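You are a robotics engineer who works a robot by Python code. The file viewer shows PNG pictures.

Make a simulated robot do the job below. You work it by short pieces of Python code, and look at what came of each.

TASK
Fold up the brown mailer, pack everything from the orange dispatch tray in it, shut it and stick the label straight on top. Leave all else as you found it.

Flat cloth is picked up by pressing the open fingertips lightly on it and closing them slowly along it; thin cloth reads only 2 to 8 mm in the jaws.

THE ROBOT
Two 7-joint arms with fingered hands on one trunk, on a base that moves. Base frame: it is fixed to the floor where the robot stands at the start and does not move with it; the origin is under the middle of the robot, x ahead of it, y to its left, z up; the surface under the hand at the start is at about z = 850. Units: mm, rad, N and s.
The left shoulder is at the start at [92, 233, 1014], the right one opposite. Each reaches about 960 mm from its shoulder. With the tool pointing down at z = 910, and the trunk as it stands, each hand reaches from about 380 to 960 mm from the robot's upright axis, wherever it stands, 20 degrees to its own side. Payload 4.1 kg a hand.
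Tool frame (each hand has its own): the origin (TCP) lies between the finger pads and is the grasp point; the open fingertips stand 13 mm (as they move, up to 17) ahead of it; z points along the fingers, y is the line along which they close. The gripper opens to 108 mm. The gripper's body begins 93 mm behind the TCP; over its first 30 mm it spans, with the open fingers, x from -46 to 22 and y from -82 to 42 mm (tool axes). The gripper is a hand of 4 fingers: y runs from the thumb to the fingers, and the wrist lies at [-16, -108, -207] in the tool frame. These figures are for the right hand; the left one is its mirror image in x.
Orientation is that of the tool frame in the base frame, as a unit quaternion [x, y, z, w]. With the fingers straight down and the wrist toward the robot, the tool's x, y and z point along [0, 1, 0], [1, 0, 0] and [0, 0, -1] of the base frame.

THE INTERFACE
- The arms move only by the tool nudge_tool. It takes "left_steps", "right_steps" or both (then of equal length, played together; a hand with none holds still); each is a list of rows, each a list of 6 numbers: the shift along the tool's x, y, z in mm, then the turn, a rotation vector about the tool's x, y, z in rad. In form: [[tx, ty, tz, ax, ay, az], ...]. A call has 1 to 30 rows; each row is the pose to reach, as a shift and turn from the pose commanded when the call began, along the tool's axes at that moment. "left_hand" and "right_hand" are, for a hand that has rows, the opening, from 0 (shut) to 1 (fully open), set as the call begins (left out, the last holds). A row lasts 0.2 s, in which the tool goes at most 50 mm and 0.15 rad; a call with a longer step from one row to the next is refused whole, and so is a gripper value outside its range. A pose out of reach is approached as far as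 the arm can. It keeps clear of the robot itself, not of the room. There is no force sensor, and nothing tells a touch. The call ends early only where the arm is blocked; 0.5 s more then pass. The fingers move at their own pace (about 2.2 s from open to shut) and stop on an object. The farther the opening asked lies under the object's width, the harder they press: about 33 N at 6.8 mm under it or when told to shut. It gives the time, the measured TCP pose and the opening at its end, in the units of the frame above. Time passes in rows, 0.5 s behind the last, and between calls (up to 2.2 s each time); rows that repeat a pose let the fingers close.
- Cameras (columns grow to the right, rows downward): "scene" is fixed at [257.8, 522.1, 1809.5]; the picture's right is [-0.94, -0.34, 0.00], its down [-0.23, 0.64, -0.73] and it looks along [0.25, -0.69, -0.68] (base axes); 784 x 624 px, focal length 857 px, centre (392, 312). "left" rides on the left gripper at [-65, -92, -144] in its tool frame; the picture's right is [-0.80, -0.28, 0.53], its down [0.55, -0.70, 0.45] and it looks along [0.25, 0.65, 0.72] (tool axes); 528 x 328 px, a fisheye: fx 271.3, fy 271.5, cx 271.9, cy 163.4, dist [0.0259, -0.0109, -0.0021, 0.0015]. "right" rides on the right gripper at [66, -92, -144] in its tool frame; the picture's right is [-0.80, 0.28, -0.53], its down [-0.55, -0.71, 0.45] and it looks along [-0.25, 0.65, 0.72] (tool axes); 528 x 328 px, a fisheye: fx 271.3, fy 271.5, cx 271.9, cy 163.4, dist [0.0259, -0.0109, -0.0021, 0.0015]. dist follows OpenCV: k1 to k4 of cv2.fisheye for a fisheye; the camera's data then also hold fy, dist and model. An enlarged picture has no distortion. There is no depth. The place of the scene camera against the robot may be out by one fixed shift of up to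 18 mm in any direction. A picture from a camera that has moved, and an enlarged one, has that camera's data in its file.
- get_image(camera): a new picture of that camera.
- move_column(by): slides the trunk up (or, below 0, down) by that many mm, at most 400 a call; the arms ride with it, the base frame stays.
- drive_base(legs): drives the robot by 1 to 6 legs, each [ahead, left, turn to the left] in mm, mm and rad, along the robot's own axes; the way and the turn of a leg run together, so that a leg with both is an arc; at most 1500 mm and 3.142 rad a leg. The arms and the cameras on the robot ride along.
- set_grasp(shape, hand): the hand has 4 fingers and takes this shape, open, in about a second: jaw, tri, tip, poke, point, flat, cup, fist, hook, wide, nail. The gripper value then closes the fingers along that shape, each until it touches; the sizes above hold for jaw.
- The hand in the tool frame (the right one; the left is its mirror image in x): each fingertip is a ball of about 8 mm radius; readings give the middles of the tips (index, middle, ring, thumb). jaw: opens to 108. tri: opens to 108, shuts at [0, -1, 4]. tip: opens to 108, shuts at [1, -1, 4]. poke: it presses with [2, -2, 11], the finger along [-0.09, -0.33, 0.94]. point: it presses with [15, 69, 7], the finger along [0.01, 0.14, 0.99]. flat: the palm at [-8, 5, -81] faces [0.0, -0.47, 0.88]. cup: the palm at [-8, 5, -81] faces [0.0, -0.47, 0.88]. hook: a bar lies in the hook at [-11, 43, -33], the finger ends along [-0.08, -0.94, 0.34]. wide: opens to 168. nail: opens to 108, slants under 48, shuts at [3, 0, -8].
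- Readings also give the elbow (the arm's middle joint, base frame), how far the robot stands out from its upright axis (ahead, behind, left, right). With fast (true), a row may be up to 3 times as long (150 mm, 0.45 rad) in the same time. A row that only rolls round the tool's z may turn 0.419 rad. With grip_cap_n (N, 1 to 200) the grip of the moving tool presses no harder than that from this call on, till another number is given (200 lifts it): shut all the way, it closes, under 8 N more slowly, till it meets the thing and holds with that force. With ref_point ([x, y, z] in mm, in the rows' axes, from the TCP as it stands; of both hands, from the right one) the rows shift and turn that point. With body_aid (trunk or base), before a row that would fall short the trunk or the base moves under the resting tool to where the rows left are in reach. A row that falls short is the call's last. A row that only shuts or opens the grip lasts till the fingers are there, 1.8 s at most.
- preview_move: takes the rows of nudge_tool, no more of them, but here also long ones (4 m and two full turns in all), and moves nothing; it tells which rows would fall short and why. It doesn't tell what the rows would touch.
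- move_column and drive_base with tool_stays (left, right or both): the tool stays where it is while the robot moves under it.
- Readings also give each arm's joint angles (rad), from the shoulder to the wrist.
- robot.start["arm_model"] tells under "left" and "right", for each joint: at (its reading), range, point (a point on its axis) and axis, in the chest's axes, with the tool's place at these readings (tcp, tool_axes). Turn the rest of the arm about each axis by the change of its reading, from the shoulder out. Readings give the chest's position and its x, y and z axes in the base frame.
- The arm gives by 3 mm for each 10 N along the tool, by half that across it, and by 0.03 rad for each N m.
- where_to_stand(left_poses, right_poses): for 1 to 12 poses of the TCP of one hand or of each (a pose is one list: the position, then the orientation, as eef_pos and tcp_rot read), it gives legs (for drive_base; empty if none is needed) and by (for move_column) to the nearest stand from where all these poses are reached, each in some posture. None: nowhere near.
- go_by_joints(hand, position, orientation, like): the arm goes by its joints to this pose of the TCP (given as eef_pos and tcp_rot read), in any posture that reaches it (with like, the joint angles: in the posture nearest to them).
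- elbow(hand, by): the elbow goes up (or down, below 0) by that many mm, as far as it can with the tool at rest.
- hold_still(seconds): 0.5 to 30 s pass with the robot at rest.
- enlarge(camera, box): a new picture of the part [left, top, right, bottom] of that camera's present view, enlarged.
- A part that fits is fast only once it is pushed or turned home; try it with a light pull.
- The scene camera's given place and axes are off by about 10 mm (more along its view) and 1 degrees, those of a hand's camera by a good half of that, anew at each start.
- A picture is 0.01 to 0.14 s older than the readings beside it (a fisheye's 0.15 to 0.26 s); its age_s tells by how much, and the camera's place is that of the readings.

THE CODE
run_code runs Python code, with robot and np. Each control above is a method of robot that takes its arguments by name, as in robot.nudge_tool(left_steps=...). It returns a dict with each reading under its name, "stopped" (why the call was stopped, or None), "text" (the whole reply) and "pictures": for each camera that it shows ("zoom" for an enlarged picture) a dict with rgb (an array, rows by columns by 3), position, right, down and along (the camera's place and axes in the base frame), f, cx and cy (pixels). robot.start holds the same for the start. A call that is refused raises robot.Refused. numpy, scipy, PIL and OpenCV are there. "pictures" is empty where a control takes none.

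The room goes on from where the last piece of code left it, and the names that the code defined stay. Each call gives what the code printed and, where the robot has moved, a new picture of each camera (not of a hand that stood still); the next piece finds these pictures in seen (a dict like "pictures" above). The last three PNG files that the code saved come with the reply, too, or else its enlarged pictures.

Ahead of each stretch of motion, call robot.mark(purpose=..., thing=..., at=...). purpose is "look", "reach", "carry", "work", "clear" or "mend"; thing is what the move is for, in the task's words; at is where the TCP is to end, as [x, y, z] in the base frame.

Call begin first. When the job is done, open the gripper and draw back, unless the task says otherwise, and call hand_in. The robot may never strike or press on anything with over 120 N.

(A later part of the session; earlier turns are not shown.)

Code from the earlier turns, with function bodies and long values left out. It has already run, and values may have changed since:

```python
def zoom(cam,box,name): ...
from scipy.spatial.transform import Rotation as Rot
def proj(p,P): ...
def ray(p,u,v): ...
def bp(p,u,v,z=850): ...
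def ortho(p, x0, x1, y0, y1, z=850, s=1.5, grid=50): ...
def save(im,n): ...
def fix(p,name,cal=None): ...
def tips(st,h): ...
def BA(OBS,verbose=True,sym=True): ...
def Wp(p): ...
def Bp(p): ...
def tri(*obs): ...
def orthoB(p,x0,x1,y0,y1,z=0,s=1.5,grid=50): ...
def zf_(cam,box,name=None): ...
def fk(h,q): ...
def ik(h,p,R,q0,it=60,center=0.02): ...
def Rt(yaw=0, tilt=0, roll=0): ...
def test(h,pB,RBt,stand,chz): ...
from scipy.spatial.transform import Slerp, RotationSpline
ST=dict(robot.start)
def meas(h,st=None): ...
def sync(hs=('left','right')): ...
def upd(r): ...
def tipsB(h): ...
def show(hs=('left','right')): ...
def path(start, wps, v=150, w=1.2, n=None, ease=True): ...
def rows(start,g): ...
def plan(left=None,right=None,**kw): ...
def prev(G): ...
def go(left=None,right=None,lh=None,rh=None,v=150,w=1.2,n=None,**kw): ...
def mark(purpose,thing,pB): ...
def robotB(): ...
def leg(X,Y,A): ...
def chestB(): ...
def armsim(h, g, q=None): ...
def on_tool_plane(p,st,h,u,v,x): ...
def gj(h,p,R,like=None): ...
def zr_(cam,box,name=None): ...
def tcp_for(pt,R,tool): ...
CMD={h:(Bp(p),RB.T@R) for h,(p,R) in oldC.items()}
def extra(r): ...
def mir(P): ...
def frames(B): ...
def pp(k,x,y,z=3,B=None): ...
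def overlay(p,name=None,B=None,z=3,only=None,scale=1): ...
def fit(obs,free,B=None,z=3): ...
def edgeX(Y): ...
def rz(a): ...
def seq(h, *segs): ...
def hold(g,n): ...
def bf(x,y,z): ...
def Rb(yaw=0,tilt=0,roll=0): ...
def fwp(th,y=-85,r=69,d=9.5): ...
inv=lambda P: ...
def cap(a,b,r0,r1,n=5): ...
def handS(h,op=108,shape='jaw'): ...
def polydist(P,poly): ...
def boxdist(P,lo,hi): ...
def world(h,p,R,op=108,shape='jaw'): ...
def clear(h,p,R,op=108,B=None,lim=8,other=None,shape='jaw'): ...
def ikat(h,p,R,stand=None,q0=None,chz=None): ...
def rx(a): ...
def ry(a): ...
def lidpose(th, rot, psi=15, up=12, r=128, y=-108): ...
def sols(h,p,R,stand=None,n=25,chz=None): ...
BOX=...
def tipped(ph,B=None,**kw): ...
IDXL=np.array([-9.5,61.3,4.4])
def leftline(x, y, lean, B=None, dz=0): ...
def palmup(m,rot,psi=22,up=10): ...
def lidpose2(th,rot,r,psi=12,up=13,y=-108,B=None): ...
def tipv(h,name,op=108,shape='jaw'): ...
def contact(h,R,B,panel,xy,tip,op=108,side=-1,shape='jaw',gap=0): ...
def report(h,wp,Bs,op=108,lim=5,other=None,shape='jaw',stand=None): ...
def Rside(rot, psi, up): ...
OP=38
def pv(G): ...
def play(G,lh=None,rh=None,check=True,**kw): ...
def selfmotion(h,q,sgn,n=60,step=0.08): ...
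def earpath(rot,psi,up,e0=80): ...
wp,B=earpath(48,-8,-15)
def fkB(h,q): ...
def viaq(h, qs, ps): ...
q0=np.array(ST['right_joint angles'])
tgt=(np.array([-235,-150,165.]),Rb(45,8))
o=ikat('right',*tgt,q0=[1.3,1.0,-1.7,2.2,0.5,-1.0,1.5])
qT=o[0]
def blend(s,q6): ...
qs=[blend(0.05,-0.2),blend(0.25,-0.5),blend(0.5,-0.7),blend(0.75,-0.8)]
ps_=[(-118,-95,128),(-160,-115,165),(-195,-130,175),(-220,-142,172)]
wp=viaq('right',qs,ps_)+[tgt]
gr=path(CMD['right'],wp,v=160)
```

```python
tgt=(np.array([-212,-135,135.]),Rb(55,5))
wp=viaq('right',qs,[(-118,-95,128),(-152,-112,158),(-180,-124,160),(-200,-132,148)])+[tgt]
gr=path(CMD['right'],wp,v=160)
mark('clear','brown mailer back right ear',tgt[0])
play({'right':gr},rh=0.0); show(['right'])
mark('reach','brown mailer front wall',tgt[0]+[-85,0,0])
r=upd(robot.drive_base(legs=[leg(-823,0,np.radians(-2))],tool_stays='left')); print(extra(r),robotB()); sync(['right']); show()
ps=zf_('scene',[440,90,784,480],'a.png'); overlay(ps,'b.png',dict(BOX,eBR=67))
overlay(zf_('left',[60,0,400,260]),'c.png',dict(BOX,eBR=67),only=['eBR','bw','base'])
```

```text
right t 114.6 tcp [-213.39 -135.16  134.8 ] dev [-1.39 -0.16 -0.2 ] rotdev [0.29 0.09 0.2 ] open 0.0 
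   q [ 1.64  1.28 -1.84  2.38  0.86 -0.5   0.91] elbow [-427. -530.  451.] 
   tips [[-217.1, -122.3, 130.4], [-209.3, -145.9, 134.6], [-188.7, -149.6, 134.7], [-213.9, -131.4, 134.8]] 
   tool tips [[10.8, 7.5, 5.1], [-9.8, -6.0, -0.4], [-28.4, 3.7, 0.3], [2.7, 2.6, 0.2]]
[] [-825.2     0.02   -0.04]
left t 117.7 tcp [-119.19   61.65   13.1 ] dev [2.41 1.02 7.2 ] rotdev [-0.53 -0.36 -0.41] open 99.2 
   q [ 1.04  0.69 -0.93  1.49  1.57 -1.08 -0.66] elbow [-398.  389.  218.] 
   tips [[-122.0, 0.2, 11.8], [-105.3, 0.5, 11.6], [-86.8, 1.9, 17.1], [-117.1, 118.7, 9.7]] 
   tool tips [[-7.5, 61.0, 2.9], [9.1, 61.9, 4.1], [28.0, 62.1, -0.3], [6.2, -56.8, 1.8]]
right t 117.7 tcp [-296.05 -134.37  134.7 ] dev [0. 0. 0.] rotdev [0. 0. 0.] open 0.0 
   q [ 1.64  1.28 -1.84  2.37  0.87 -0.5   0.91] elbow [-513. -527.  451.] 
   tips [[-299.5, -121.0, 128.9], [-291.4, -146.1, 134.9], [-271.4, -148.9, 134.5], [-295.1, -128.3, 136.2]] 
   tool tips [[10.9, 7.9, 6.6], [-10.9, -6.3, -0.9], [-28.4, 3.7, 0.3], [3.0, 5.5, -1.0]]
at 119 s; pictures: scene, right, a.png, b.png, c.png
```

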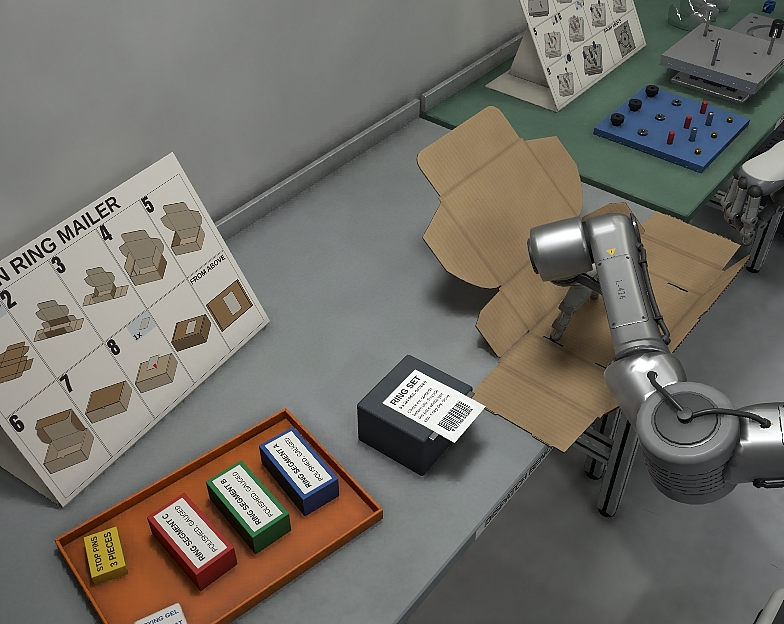

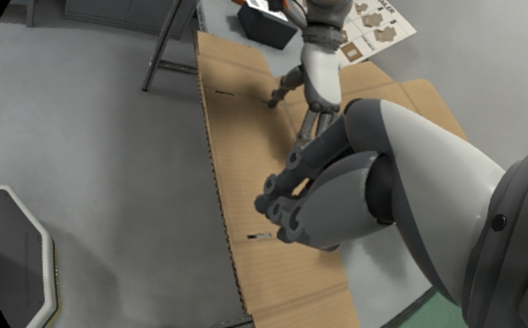

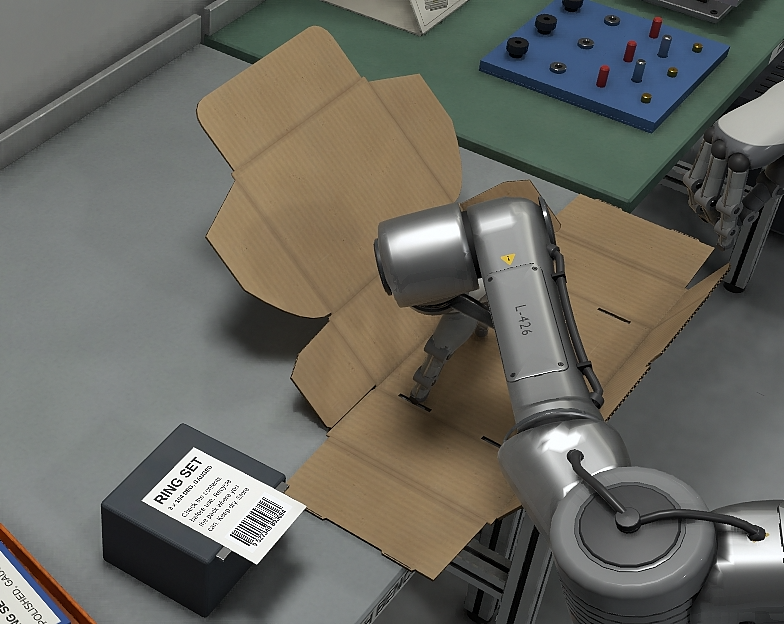

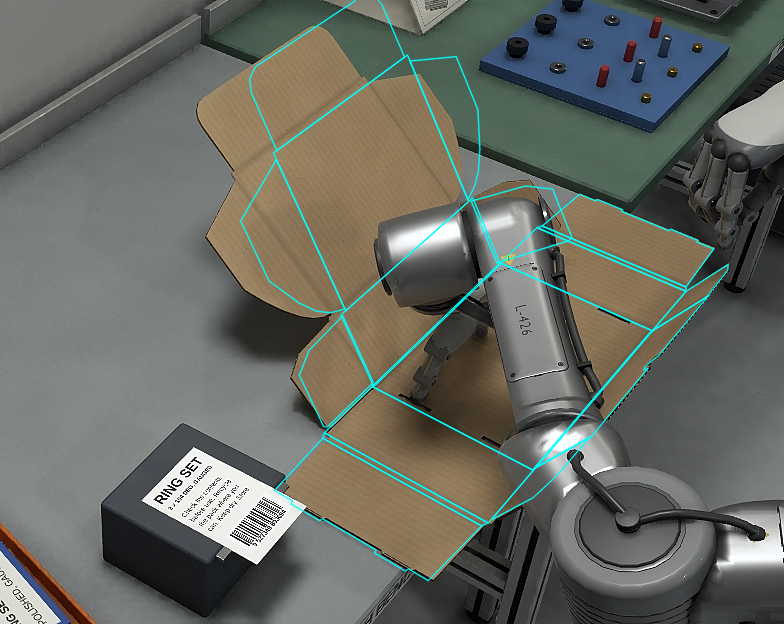

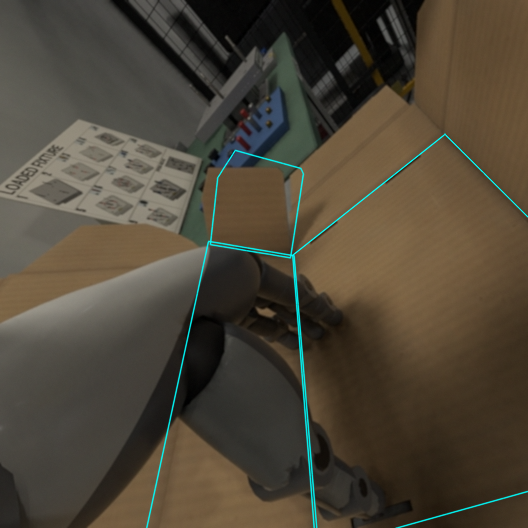

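```python
pl_=zf_('left',[60,0,400,260])
BOX=fit([(ps,'iR',(-81,-300.3),(713,249)),(ps,'iR',(81,-300.3),(581,194)),(ps,'iL',(-81,300.3),(433,578)),(ps,'oL',(88,210.5),(326,435)),(ps,'eBL',(152,208),(290,378)),(ps,'dR',(307.4,-191.5),(421,74)),(ps,'dL',(307.4,191.5),(205,237)),(ps,'dL',(244.4,191.5),(242,291)),(ps,'lid',(340.7,117.5),(232,175)),(ps,'lid',(340.7,-117.5),(365,76)),(ps,'eFR',(-152,-208),(729,265)),(ps,'eBR',(152,-208),(530,182)),(pl_,'eBR',(152,-208),(207,169)),(pl_,'eBR',(95,-208),(282,167))],['x','y','a','bw','lid','fw','eBR'],dict(BOX,bw=45,eBR=85))
overlay(ps,'a.png')
```

```text
{'x': -169.7, 'y': 6.3, 'a': -2.9, 'bw': 41.0, 'lid': -0.3, 'fw': 58.9, 'eBR': 79.1} res mm [2.3 1.  3.4 1.3 0.6 2.4 0.6 1.8 2.1 0.2 1.  1.8 3.  2.7]
at 121 s; pictures: a.png
```

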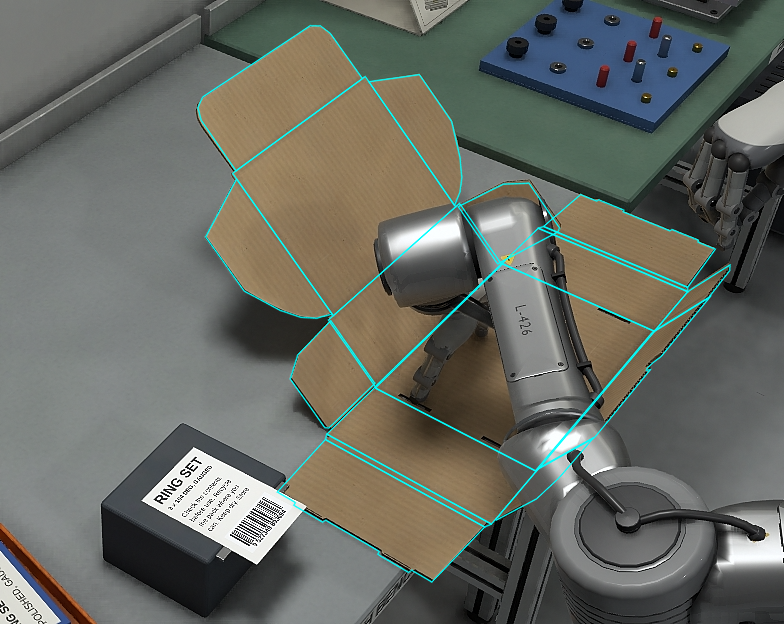

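```python
ps2=zf_('scene',[440,90,784,480],'a.png')
d=np.abs(ps2['rgb'].astype(int)-ps['rgb'].astype(int)).max(-1); save(np.clip(d*4,0,255).astype(np.uint8),'b.png')
```

```text
at 123 s; pictures: a.png, b.png
```

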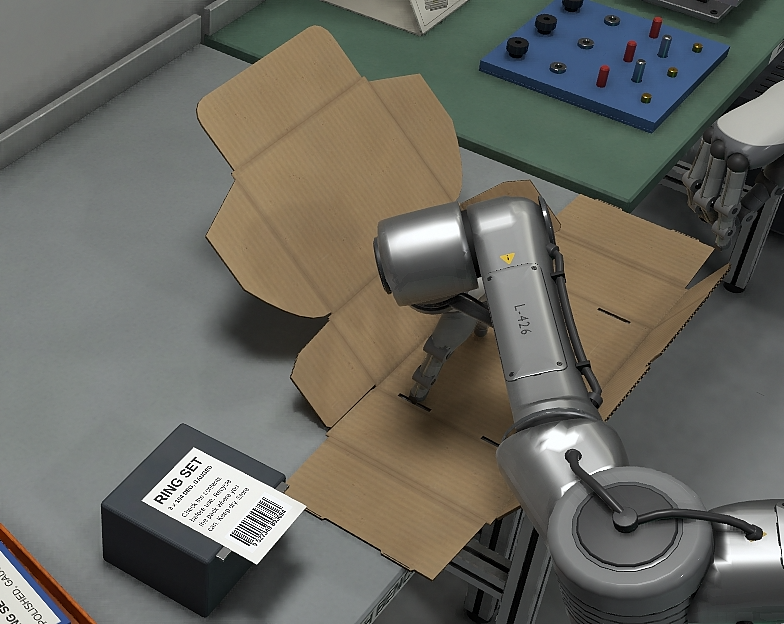

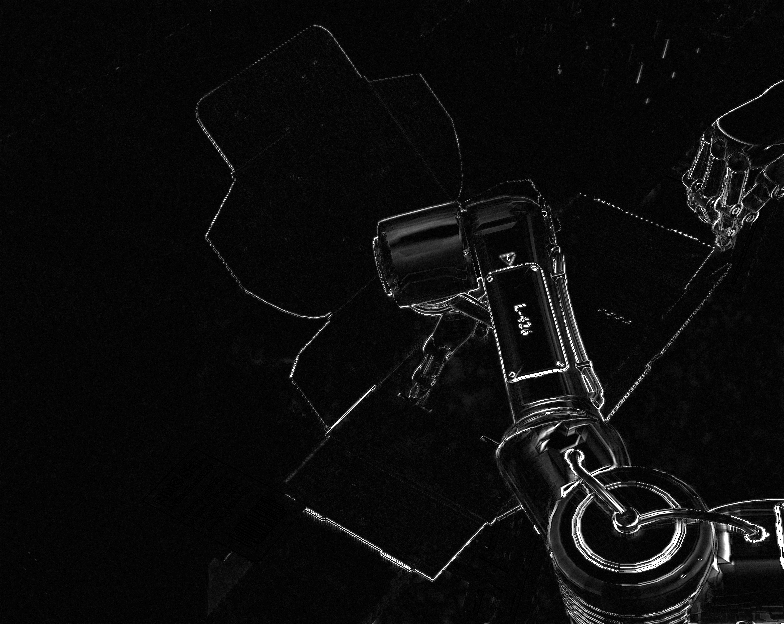

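```python
OP=8
FW=[(59,40,22),(80,38,20),(100,35,18),(120,32,16),(140,30,16),(158,28,16),(171,28,16)]
Bs=[dict(BOX,fw=w[0]) for w in FW]
wp=[contact('right',Rb(w[1],w[2]),B,'fw',(-88.3-68,-38),'middle',op=OP) for w,B in zip(FW,Bs)]
for (p,R),B in zip(wp,Bs): print(p.round(),clear('right',p,R,OP,B,4,world('left',*meas('left'))),clear('left',*meas('left'),B=B,lim=12)[-3:])
nf=frames(BOX)['fw'][0][:,2]
a1=(wp[0][0]+[-22,-10,45],wp[0][1]); a2=(wp[0][0]+[-14,0,-2],wp[0][1])
g1=path(CMD['right'],[a1,a2],v=120); g2=path(g1[-1],wp,v=65)
for (p,R),s in list(zip(g1+g2,armsim('right',g1+g2)))[::2]: print(s[0].round(1),round(s[1]),s[3][3].round())
print([clear('right',p,R,OP,lim=5) for p,R in g1]); print(pv({'right':g1+g2}))
```

```text
[-344.  -23.   39.] ['ring/fw 0'] ['thumbtip/base -2', 'thumbtip/oL 2', 'thumbtip/table 1']
[-313.  -24.   64.] ['ring/fw 0'] ['thumbtip/base -2', 'thumbtip/oL 2', 'thumbtip/table 1']
[-283.  -25.   72.] ['ring/fw 0', 'ringtip/fw 2'] ['thumbtip/base -2', 'thumbtip/oL 2', 'thumbtip/table 1']
[-254.  -25.   69.] ['ring/fw 3', 'ringtip/fw 0'] ['thumbtip/base -2', 'thumbtip/oL 2', 'thumbtip/table 1']
[-230.  -26.   55.] ['middletip/fw 2', 'ringtip/fw 0'] ['thumbtip/base -2', 'thumbtip/oL 2', 'thumbtip/table 1']
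[-215.  -26.   37.] ['indextip/fw 3', 'middletip/fw 0', 'ringtip/fw 1'] ['thumbtip/base -2', 'thumbtip/oL 2', 'thumbtip/table 1']
[-209.  -27.   22.] ['indextip/fw 1', 'middletip/fw 0', 'ringtip/fw 3', 'thumbtip/fw 0'] ['thumbtip/base -2', 'thumbtip/oL 2', 'thumbtip/table 1']
[ 1.6  1.3 -1.8  2.4  0.8 -0.5  1. ] 0 [-513. -531.  433.]
[ 1.3  1.2 -1.6  2.5  0.3 -0.8  1.3] 18 [-489. -523.  357.]
[ 1.1  1.  -1.6  2.5 -0.  -1.1  1.5] 24 [-469. -495.  276.]
[ 1.   0.9 -1.6  2.4 -0.2 -1.1  1.5] 0 [-475. -480.  219.]
[ 1.   0.9 -1.6  2.4 -0.2 -1.1  1.5] 0 [-481. -480.  206.]
[ 1.   0.9 -1.5  2.4 -0.1 -1.1  1.4] 0 [-473. -477.  217.]
[ 1.   0.9 -1.5  2.4  0.1 -1.1  1.4] 0 [-462. -472.  233.]
[ 1.1  0.9 -1.4  2.3  0.2 -1.1  1.4] 0 [-451. -462.  242.]
[ 1.1  0.8 -1.4  2.2  0.2 -1.1  1.4] 0 [-443. -451.  241.]
[ 1.1  0.8 -1.4  2.1  0.2 -1.1  1.4] 0 [-443. -442.  225.]
[ 1.   0.7 -1.4  2.1  0.2 -1.1  1.4] 0 [-446. -435.  205.]
[[], [], [], [], [], [], [], []]
(True, 'every row is in reach')
at 125 s; pictures: scene
```

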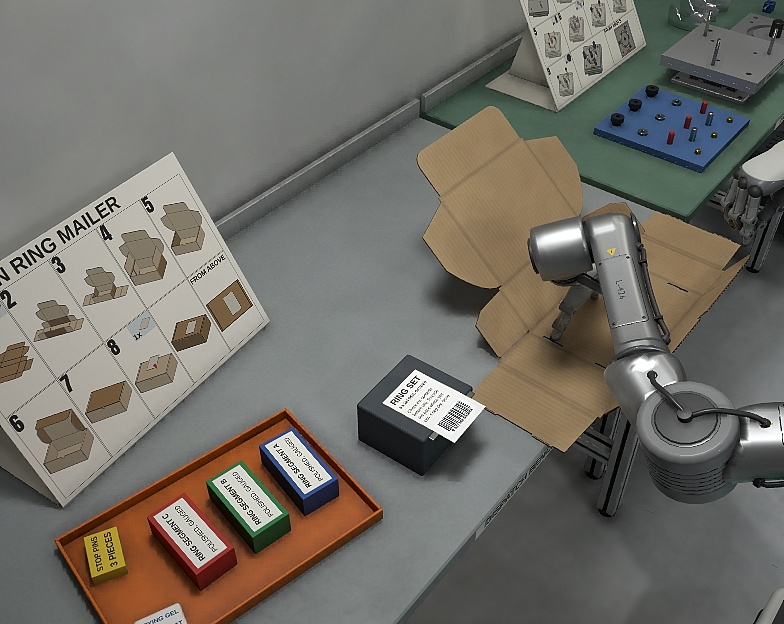

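```python
pl,Rl=CMD['left']
g2=path(g1[-1],wp[:-1],v=65)
mark('work','brown mailer front wall',wp[-1][0])
play({'left':[(pl+[0,0,-2.5],Rl)],'right':g1+g2},rh=0.075); show()
pr_=zf_('right',[20,0,400,328],'a.png'); overlay(pr_,'b.png',Bs[-2],z=0,only=['fw','eFL','eFR','base'])
overlay(zf_('scene',[440,90,784,480]),'c.png',Bs[-2])
```

```text
left t 130.4 tcp [-119.34   62.13   13.2 ] dev [2.25 1.5  9.8 ] rotdev [-0.39 -0.45 -0.52] open 98.9 
   q [ 1.04  0.69 -0.92  1.49  1.56 -1.08 -0.66] elbow [-395.  387.  217.] 
   tips [[-122.3, 0.7, 11.8], [-106.4, 1.7, 11.3], [-87.0, 2.3, 17.1], [-117.1, 119.2, 10.0]] 
   tool tips [[-7.5, 61.0, 2.9], [8.3, 61.1, 4.3], [28.0, 62.1, -0.3], [6.2, -56.8, 1.8]]
right t 130.4 tcp [-216.83  -23.43   47.1 ] dev [-1.35  2.83 10.59] rotdev [-0.38 -0.99 -0.21] open 7.7 
   q [ 1.55  0.79 -1.99  2.09  0.1  -0.94  1.97] elbow [-395. -402.  378.] 
   tips [[-209.0, -10.9, 46.2], [-204.9, -29.3, 47.7], [-199.9, -44.6, 51.4], [-226.2, -28.0, 39.9]] 
   tool tips [[8.1, 11.6, 4.3], [-10.3, 8.1, 2.0], [-26.4, 7.3, -1.9], [-0.1, -12.0, 3.9]]
at 131 s; pictures: scene, right, a.png, b.png, c.png
```

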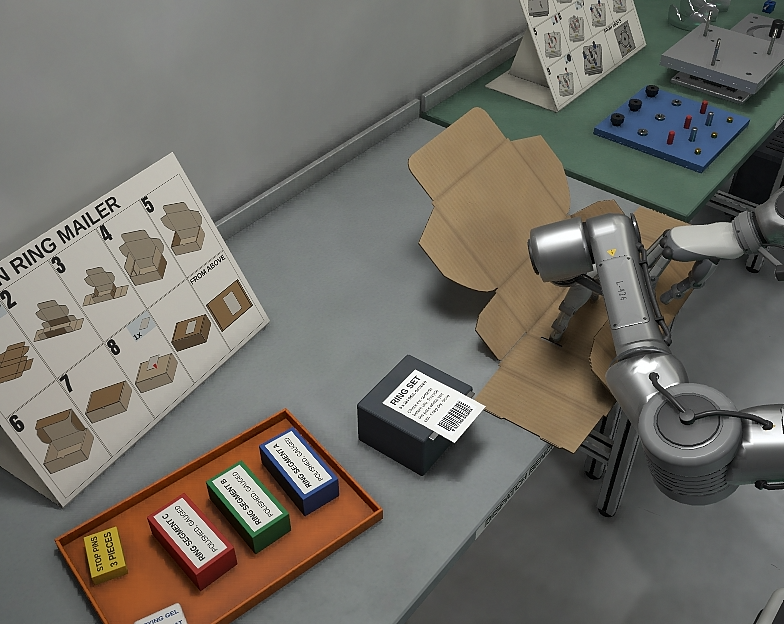

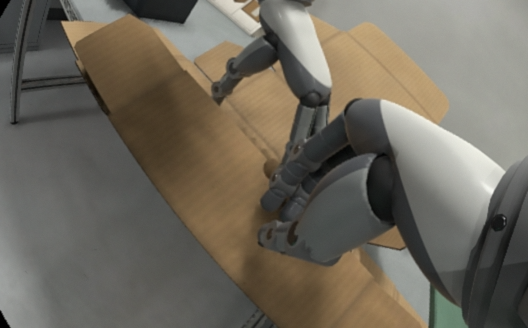

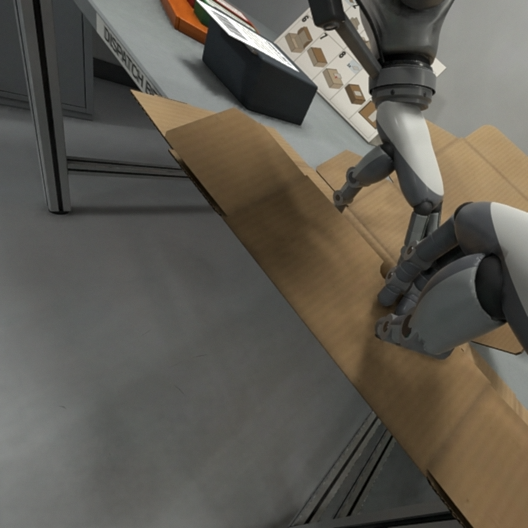

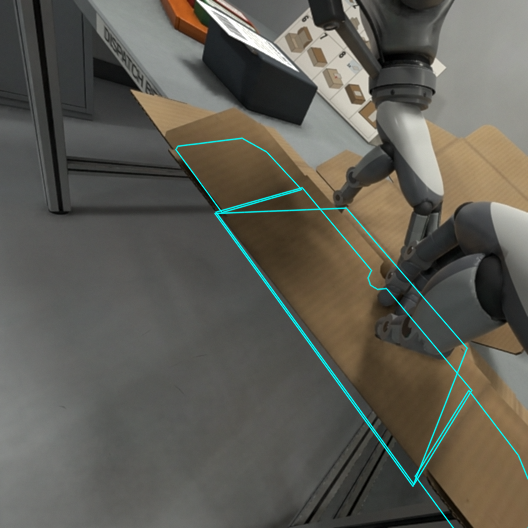

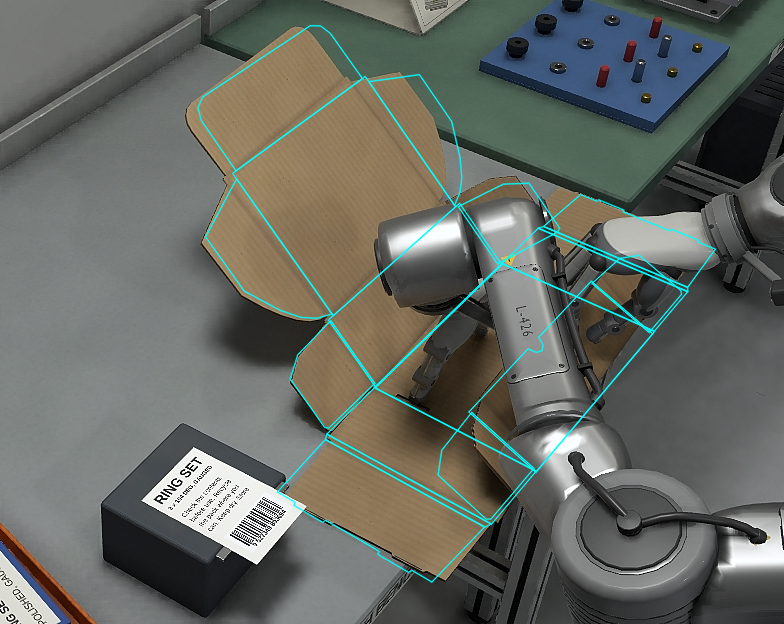

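```python
wb=[contact('right',Rb(w[1],w[2]),dict(BOX,fw=w[0],x=BOX['x']+4),'fw',(-88.3-68,-42),'middle',op=OP) for w in((140,30,16),(115,32,16),(92,36,18),(70,42,20),(58,48,20))]
mark('clear','brown mailer front wall',wb[-1][0])
pl,Rl=CMD['left']
gr=path(CMD['right'],wb,v=110)
play({'left':[(pl,Rl)]*4+[(pl+[0,0,2.5],Rl)],'right':gr}); show()
pr_=zf_('right',[20,0,400,328],'a.png'); ps=zf_('scene',[440,90,784,480],'b.png'); pl_=zf_('left',[230,0,528,328],'c.png')
```

```text
left t 133.7 tcp [-117.85   62.07   12.7 ] dev [3.74 1.44 6.8 ] rotdev [-0.42 -0.34 -0.41] open 99.5 
   q [ 1.04  0.69 -0.92  1.5   1.56 -1.08 -0.65] elbow [-398.  388.  217.] 
   tips [[-120.7, 0.6, 11.3], [-103.3, 2.3, 10.3], [-85.4, 2.3, 16.5], [-114.9, 120.3, 9.4]] 
   tool tips [[-7.5, 61.0, 2.9], [9.8, 60.6, 4.9], [28.0, 62.1, -0.3], [7.1, -57.9, 1.9]]
right t 133.7 tcp [-342.14  -29.36   37.  ] dev [ 0.14 -0.22 -0.33] rotdev [-0.07  0.01  0.01] open 7.6 
   q [ 1.42  0.93 -2.05  2.32 -0.32 -0.83  1.9 ] elbow [-432. -459.  346.] 
   tips [[-339.2, -14.9, 36.9], [-327.1, -26.8, 37.0], [-313.2, -40.6, 41.1], [-349.1, -36.5, 29.2]] 
   tool tips [[8.1, 11.6, 4.3], [-8.9, 11.7, 4.2], [-28.4, 13.1, 0.4], [-0.1, -12.0, 3.9]]
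at 135 s; pictures: scene, right, a.png, b.png, c.png
```

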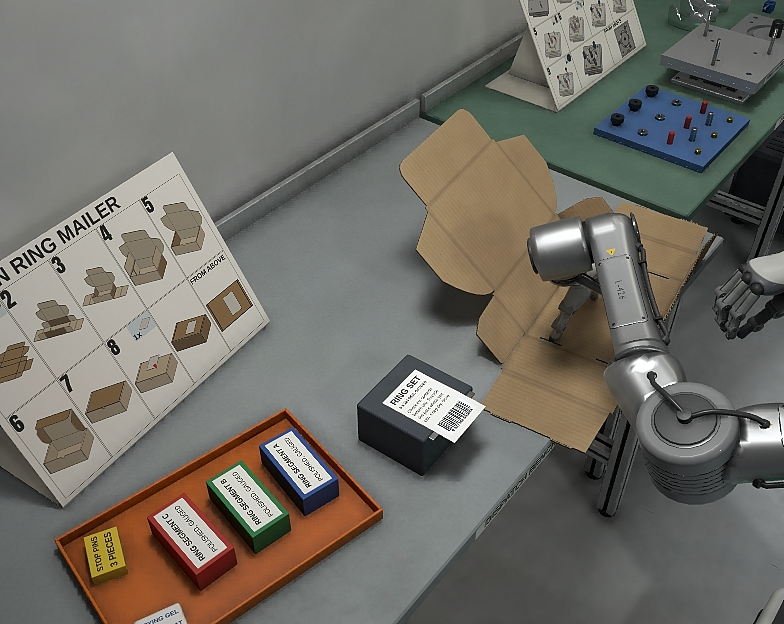

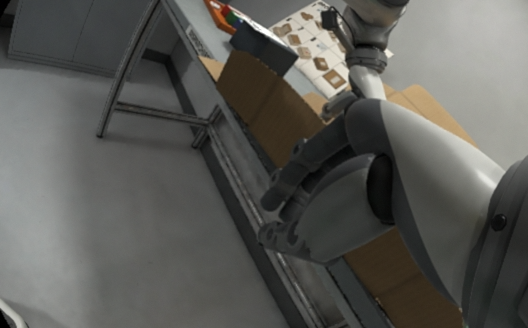

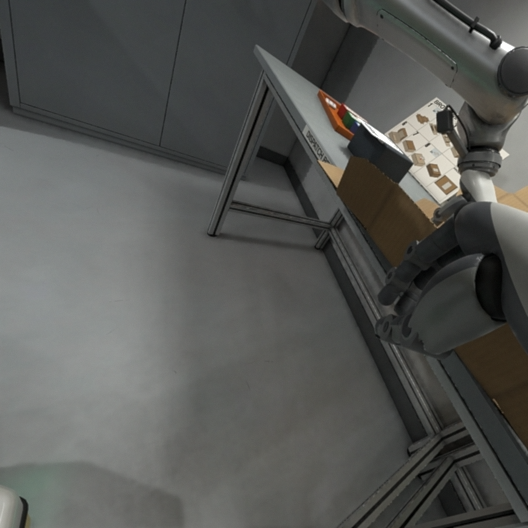

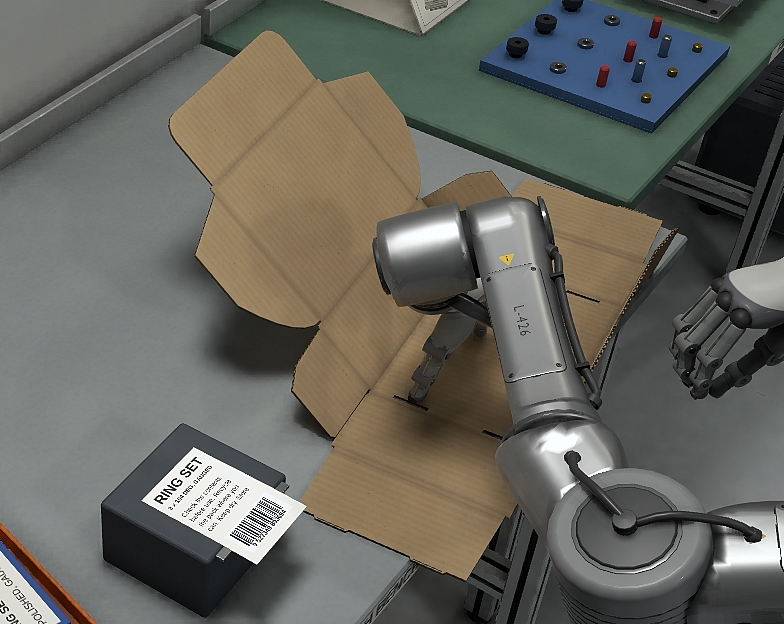

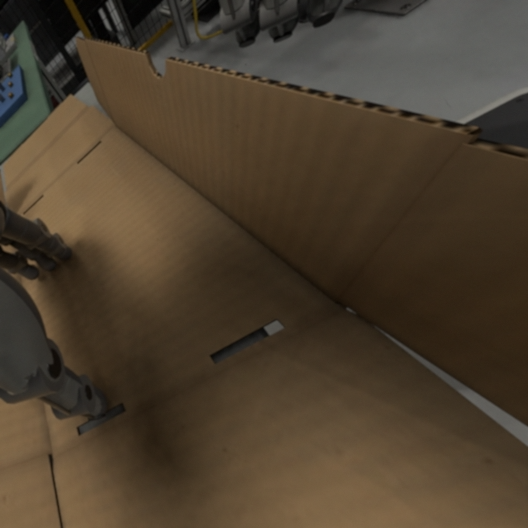

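```python
BOX=fit([(ps,'iR',(-81,-300.3),(662,219)),(ps,'iR',(81,-300.3),(526,179)),(ps,'iL',(-81,300.3),(466,579)),(ps,'oL',(88,210.5),(333,444)),(ps,'eBL',(152,208),(292,392)),(ps,'dR',(307.4,-191.5),(369,71)),(ps,'dL',(307.4,191.5),(195,254)),(ps,'dL',(244.4,191.5),(238,304)),(ps,'lid',(340.7,117.5),(210,187)),(ps,'lid',(340.7,-117.5),(317,79)),(ps,'eFR',(-152,-208),(676,229)),(ps,'eBR',(152,-208),(491,171)),
(pl_,'fw',(-170.2,11.3),(166,59)),(pl_,'fw',(-170.2,-11.3),(146,51)),(pl_,'fw',(-170.2,126),(474,134)),(pl_,'base',(-88.3,127.4),(349,307)),(pl_,'base',(-64.3,118.5),(278,320)),(pl_,'base',(-28.3,122.7),(215,363))],['x','y','a','bw','lid','fw','eBR','eFR'],dict(BOX,a=4,fw=80))
overlay(ps,'a.png'); overlay(pl_,'b.png')
print([(k,pp(k,x,y)[:2].round(),round(edgeX(pp(k,x,y)[1])-pp(k,x,y)[0])) for k,x,y in(('iR',-81,-300),('oR',-88,-210),('base',-88,-127),('base',-88,127),('iL',-81,300))])
```

```text
{'x': -148.6, 'y': 2.9, 'a': 5.6, 'bw': 42.4, 'lid': -0.6, 'fw': 79.3, 'eBR': 74.3, 'eFR': -5.9} res mm [2.7 1.5 3.  2.1 0.9 1.9 1.3 2.9 1.1 2.7 1.2 1.3 4.  5.3 1.7 3.1 3.2 2.4]
[('iR', array([-200., -304.]), -31), ('oR', array([-216., -215.]), -12), ('base', array([-224., -132.]), -1), ('base', array([-249.,  121.]), 33), ('iL', array([-259.,  294.]), 49)]
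at 135 s; pictures: a.png, b.png
```

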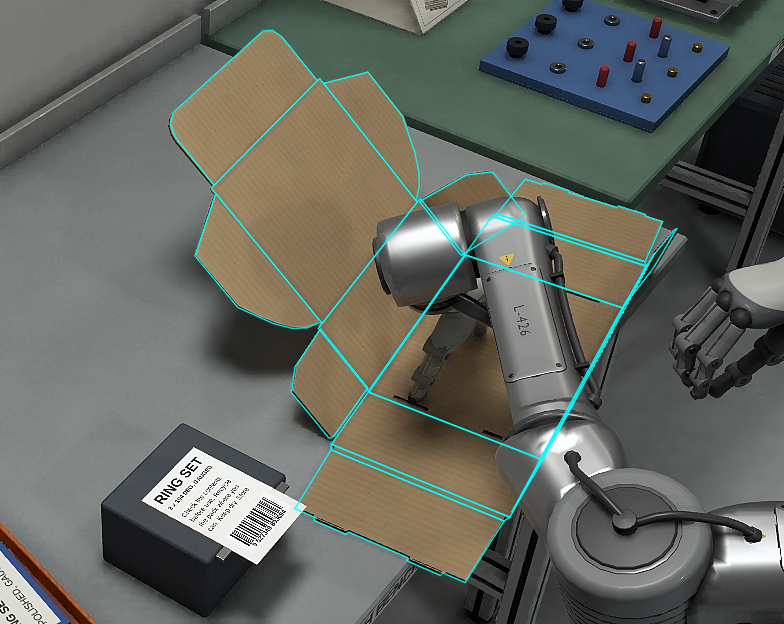

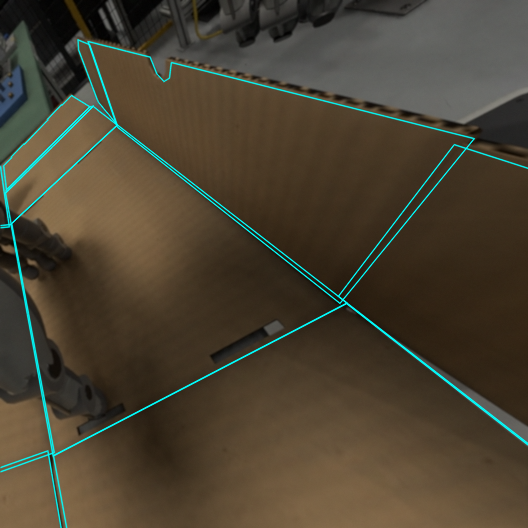

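```python
BOX.update(eFR=-5,eFL=-3,lid=0)
def leaned(R,d,ang):
    # lean the hand's body toward the horizontal direction d by ang degrees
    d=np.array([d[0],d[1],0.]); d/=np.linalg.norm(d); return Rot.from_rotvec(np.cross([0,0,1],d)*np.radians(ang)).as_matrix()@R
def earwp(h,panel,xy,EW,tip='middle',op=8):
    wp=[];Bs=[]
    for e_,yaw,lean,dw in EW:
        B=dict(BOX); B[panel]=e_; w='fw' if panel[1]=='F' else 'bw'; B[w]=BOX[w]+dw
        n=-frames(B)[panel][0][:,2]
        wp.append(contact(h,leaned(Rb(yaw,0),n,lean),B,panel,xy,tip,op=op)); Bs.append(B)
    return wp,Bs
EW=[(-5,35,22,0),(25,40,20,3),(50,45,18,4),(75,50,14,2),(100,52,12,-1),(126,52,10,-6)]
wp,Bs=earwp('right','eFR',(-88.3-56,-186),EW)
for (p,R),B in zip(wp,Bs): print(p.round(),clear('right',p,R,OP,B,4,world('left',*meas('left'))))
a1=(wp[0][0]+[-16,20,0],wp[0][1])
g1=path(CMD['right'],[(CMD['right'][0]+[-6,-25,6],CMD['right'][1]),a1],v=130); g2=path(g1[-1],wp,v=70)
for (p,R),s in list(zip(g1+g2,armsim('right',g1+g2)))[::2]: print(s[0].round(1),round(s[1]),s[3][3].round())
print([clear('right',p,R,OP,lim=5) for p,R in g1]); print(pv({'right':g1+g2}))
print(inv(tipsB('left')))
```

```text
[-274. -192.   49.] ['ring/eFR 0']
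[-234. -195.   57.] ['middle/eFR -1', 'ring/eFR 2']
[-207. -184.   62.] ['middle/eFR 0']
[-190. -164.   68.] ['index/eFR 0', 'indextip/eFR 2', 'middle/eFR 1']
[-185. -141.   73.] ['index/eFR 0', 'indextip/eFR 0']
[-193. -114.   79.] ['index/eFR 1', 'indextip/eFR 0']
[ 1.4  1.  -2.   2.3 -0.3 -0.8  1.8] 0 [-445. -478.  336.]
[ 1.3  1.1 -1.9  2.4 -0.3 -0.8  1.7] 0 [-484. -519.  336.]
[ 1.2  1.2 -1.9  2.4 -0.2 -0.8  1.5] 0 [-514. -544.  341.]
[ 1.2  1.3 -1.8  2.3 -0.2 -0.8  1.4] 0 [-528. -553.  340.]
[ 1.1  1.3 -1.7  2.3 -0.1 -0.7  1.4] 0 [-543. -563.  336.]
[ 1.1  1.3 -1.7  2.2 -0.1 -0.5  1.4] 0 [-550. -568.  336.]
[ 1.2  1.3 -1.7  2.   0.1 -0.2  1.3] 0 [-535. -559.  348.]
[ 1.5  1.2 -2.   1.9  0.3  0.1  1.3] 0 [-489. -520.  395.]
[ 1.7  1.  -2.2  1.7  0.3  0.3  1.5] 0 [-447. -463.  442.]
[ 1.8  0.9 -2.3  1.7  0.2  0.3  1.6] 0 [-428. -424.  468.]
[[], [], [], [], [], [], []]
(True, 'every row is in reach')
[[ 27.64  -4.99  11.32]
 [ 45.03  -5.04  10.28]
 [ 62.87  -6.77  16.54]
 [ 45.   113.53   9.36]]
at 137 s; pictures: scene
```

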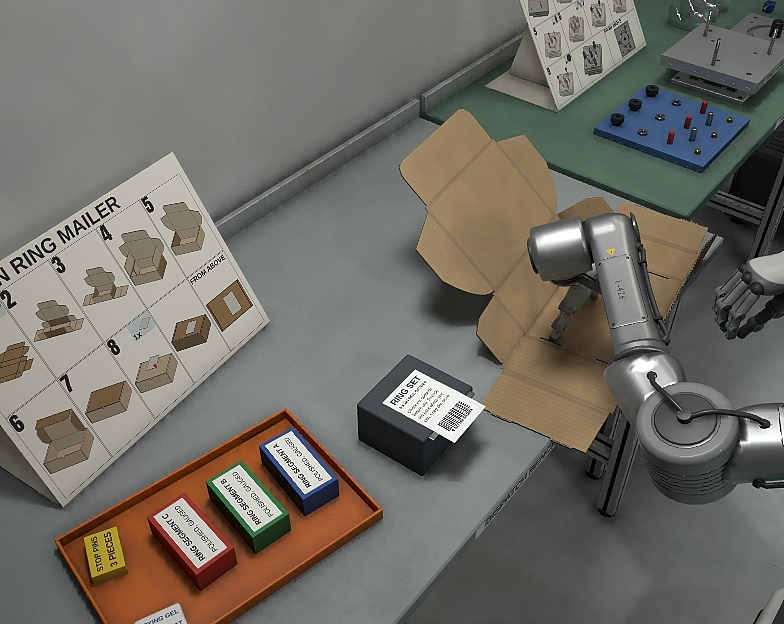

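```python
pl,Rl=CMD['left']
Rl2=Rl@Rot.from_euler('x',1.2,degrees=True).as_matrix()
print('finger dz',(Rl2@IDXL-Rl@IDXL)[2])
if (Rl2@IDXL-Rl@IDXL)[2]>0: Rl2=Rl@Rot.from_euler('x',-1.2,degrees=True).as_matrix()
mark('work','brown mailer front right ear',wp[-1][0])
play({'left':[(pl,Rl)]*(len(g1)-3)+path((pl,Rl),[(pl+[0,0,-1.5],Rl2)],n=3),'right':g1+g2}); show()
pl_=zf_('left',[150,0,450,200],'a.png'); overlay(pl_,'b.png',Bs[-1],only=['eFR','eBR','fw','base'])
overlay(zf_('scene',[440,90,784,480]),'c.png',Bs[-1])
```

```text
finger dz -1.2833225717056367
left t 142.3 tcp [-117.51   61.65   12.4 ] dev [4.08 1.03 8.  ] rotdev [-1.13 -0.57 -0.12] open 104.2 
   q [ 1.04  0.69 -0.93  1.5   1.55 -1.08 -0.64] elbow [-400.  388.  218.] 
   tips [[-119.9, 0.2, 10.5], [-102.9, -0.1, 10.9], [-84.7, 2.0, 15.8], [-114.4, 124.7, 9.5]] 
   tool tips [[-7.5, 61.0, 2.9], [9.4, 62.7, 3.5], [28.0, 62.1, -0.3], [8.0, -62.7, 1.9]]
right t 142.3 tcp [-193.47 -114.2    79.6 ] dev [-0.09  0.06  0.57] rotdev [ 0.03 -0.18 -0.27] open 7.7 
   q [ 1.66  0.97 -2.05  1.6  -0.41  0.39  2.2 ] elbow [-439. -450.  432.] 
   tips [[-194.4, -99.6, 77.3], [-179.2, -109.1, 74.6], [-160.9, -114.3, 74.5], [-200.3, -123.8, 75.1]] 
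   tool tips [[8.1, 11.6, 4.3], [-10.0, 11.7, 4.0], [-28.0, 17.3, 1.5], [-0.1, -12.0, 3.9]]
at 142 s; pictures: scene, right, left, a.png, b.png, c.png
```

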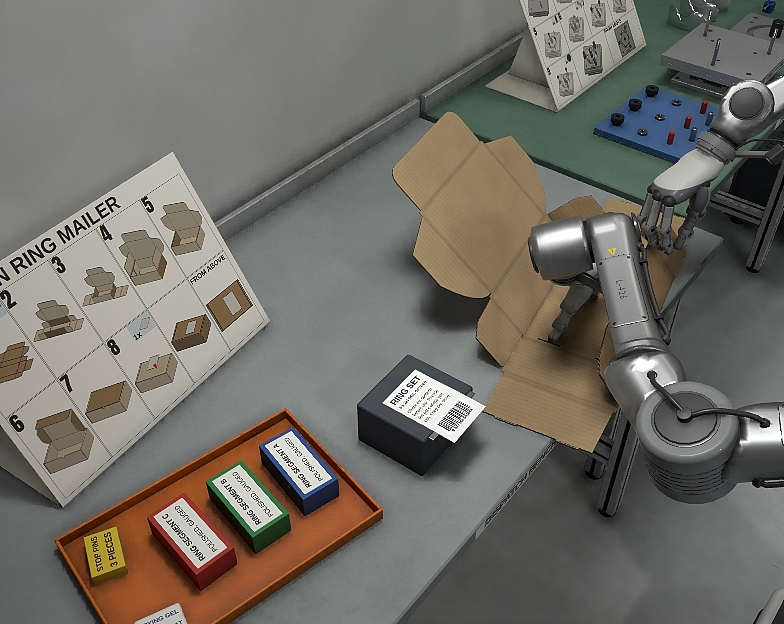

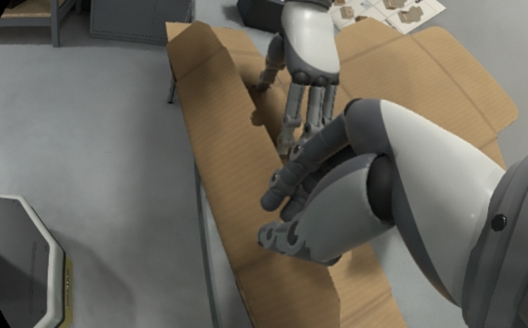

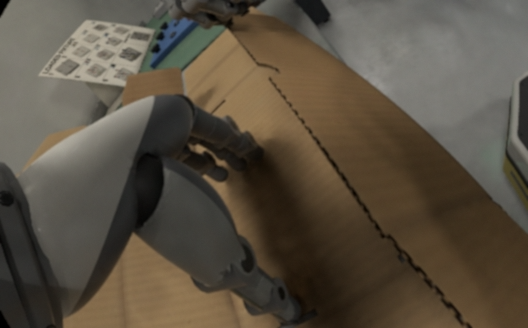

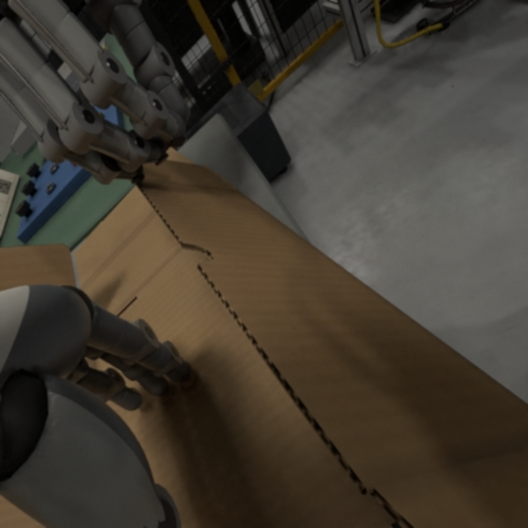

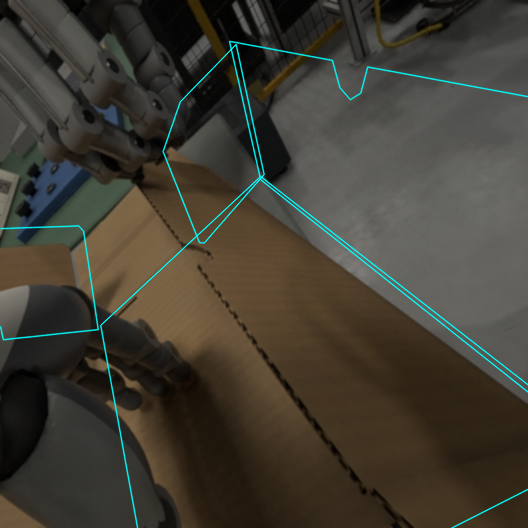

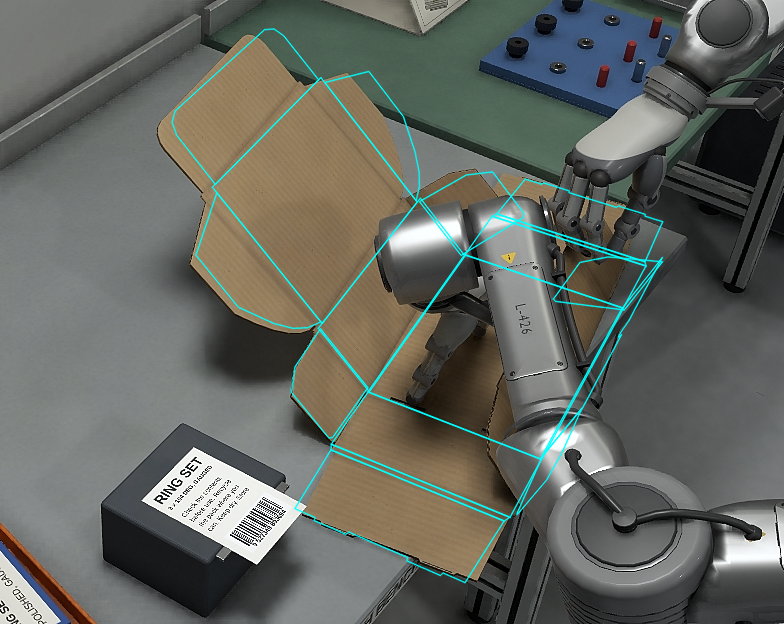

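```python
BOX.update(a=8.8,x=-141,y=3)
Rc_=CMD['right'][1]; R2=Rb(35,25); sl=Slerp([0,1],Rot.from_matrix([Rc_,R2]))
wb=[contact('right',sl([s]).as_matrix()[0],dict(BOX,fw=th,eFR=0),'fw',(-88.3-r_,-118),'ring',op=OP,gap=1) for th,s,r_ in((115,0.25,74),(98,0.55,70),(80,0.85,66),(66,1,62))]
print([p.round() for p,R in wb],CMD['right'][0])
gr=path(CMD['right'],wb,v=100)
for s in armsim('right',gr)[::2]: print(s[0].round(1),round(s[1]),s[3][3].round())
mark('mend','brown mailer front wall',wb[-1][0])
play({'right':gr}); show()
pr_=zf_('right',[20,0,500,328],'a.png'); ps=zf_('scene',[410,90,784,480],'b.png'); pl_=zf_('left',[230,0,528,328],'c.png')
```

```text
[array([-218., -117.,   75.]), array([-243., -118.,   72.]), array([-269., -120.,   59.]), array([-286., -122.,   43.])] [-193.38 -114.26   79.03]
[ 1.6  1.  -2.   1.6 -0.4  0.3  2.2] 0 [-438. -457.  425.]
[ 1.5  1.1 -2.   2.  -0.5 -0.1  2.1] 0 [-476. -504.  411.]
[ 1.3  1.2 -1.9  2.1 -0.5 -0.4  2. ] 0 [-509. -540.  345.]
left t 144.0 tcp [-117.7    59.92   12.9 ] dev [ 3.89 -0.71  8.5 ] rotdev [-1.16 -0.34 -0.34] open 102.1 
   q [ 1.04  0.69 -0.93  1.5   1.55 -1.09 -0.65] elbow [-399.  387.  219.] 
   tips [[-120.4, -1.5, 11.0], [-102.5, -0.4, 11.6], [-85.1, 0.2, 16.2], [-115.5, 118.9, 9.7]] 
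   tool tips [[-7.5, 61.0, 2.9], [10.4, 61.2, 3.3], [28.0, 62.1, -0.3], [6.6, -58.7, 2.2]]
right t 144.0 tcp [-283.68 -120.72   42.8 ] dev [2.23 0.86 0.25] rotdev [-0.32  0.1   0.02] open 7.5 
   q [ 1.37  1.18 -2.01  2.13 -0.69 -0.49  2.17] elbow [-499. -530.  366.] 
   tips [[-280.4, -106.3, 43.7], [-267.9, -119.4, 44.1], [-255.9, -132.7, 47.5], [-290.3, -127.2, 34.2]] 
   tool tips [[8.1, 11.6, 4.3], [-10.0, 11.7, 4.0], [-27.9, 12.6, 0.7], [-0.1, -12.0, 3.9]]
at 144 s; pictures: scene, right, a.png, b.png, c.png
```

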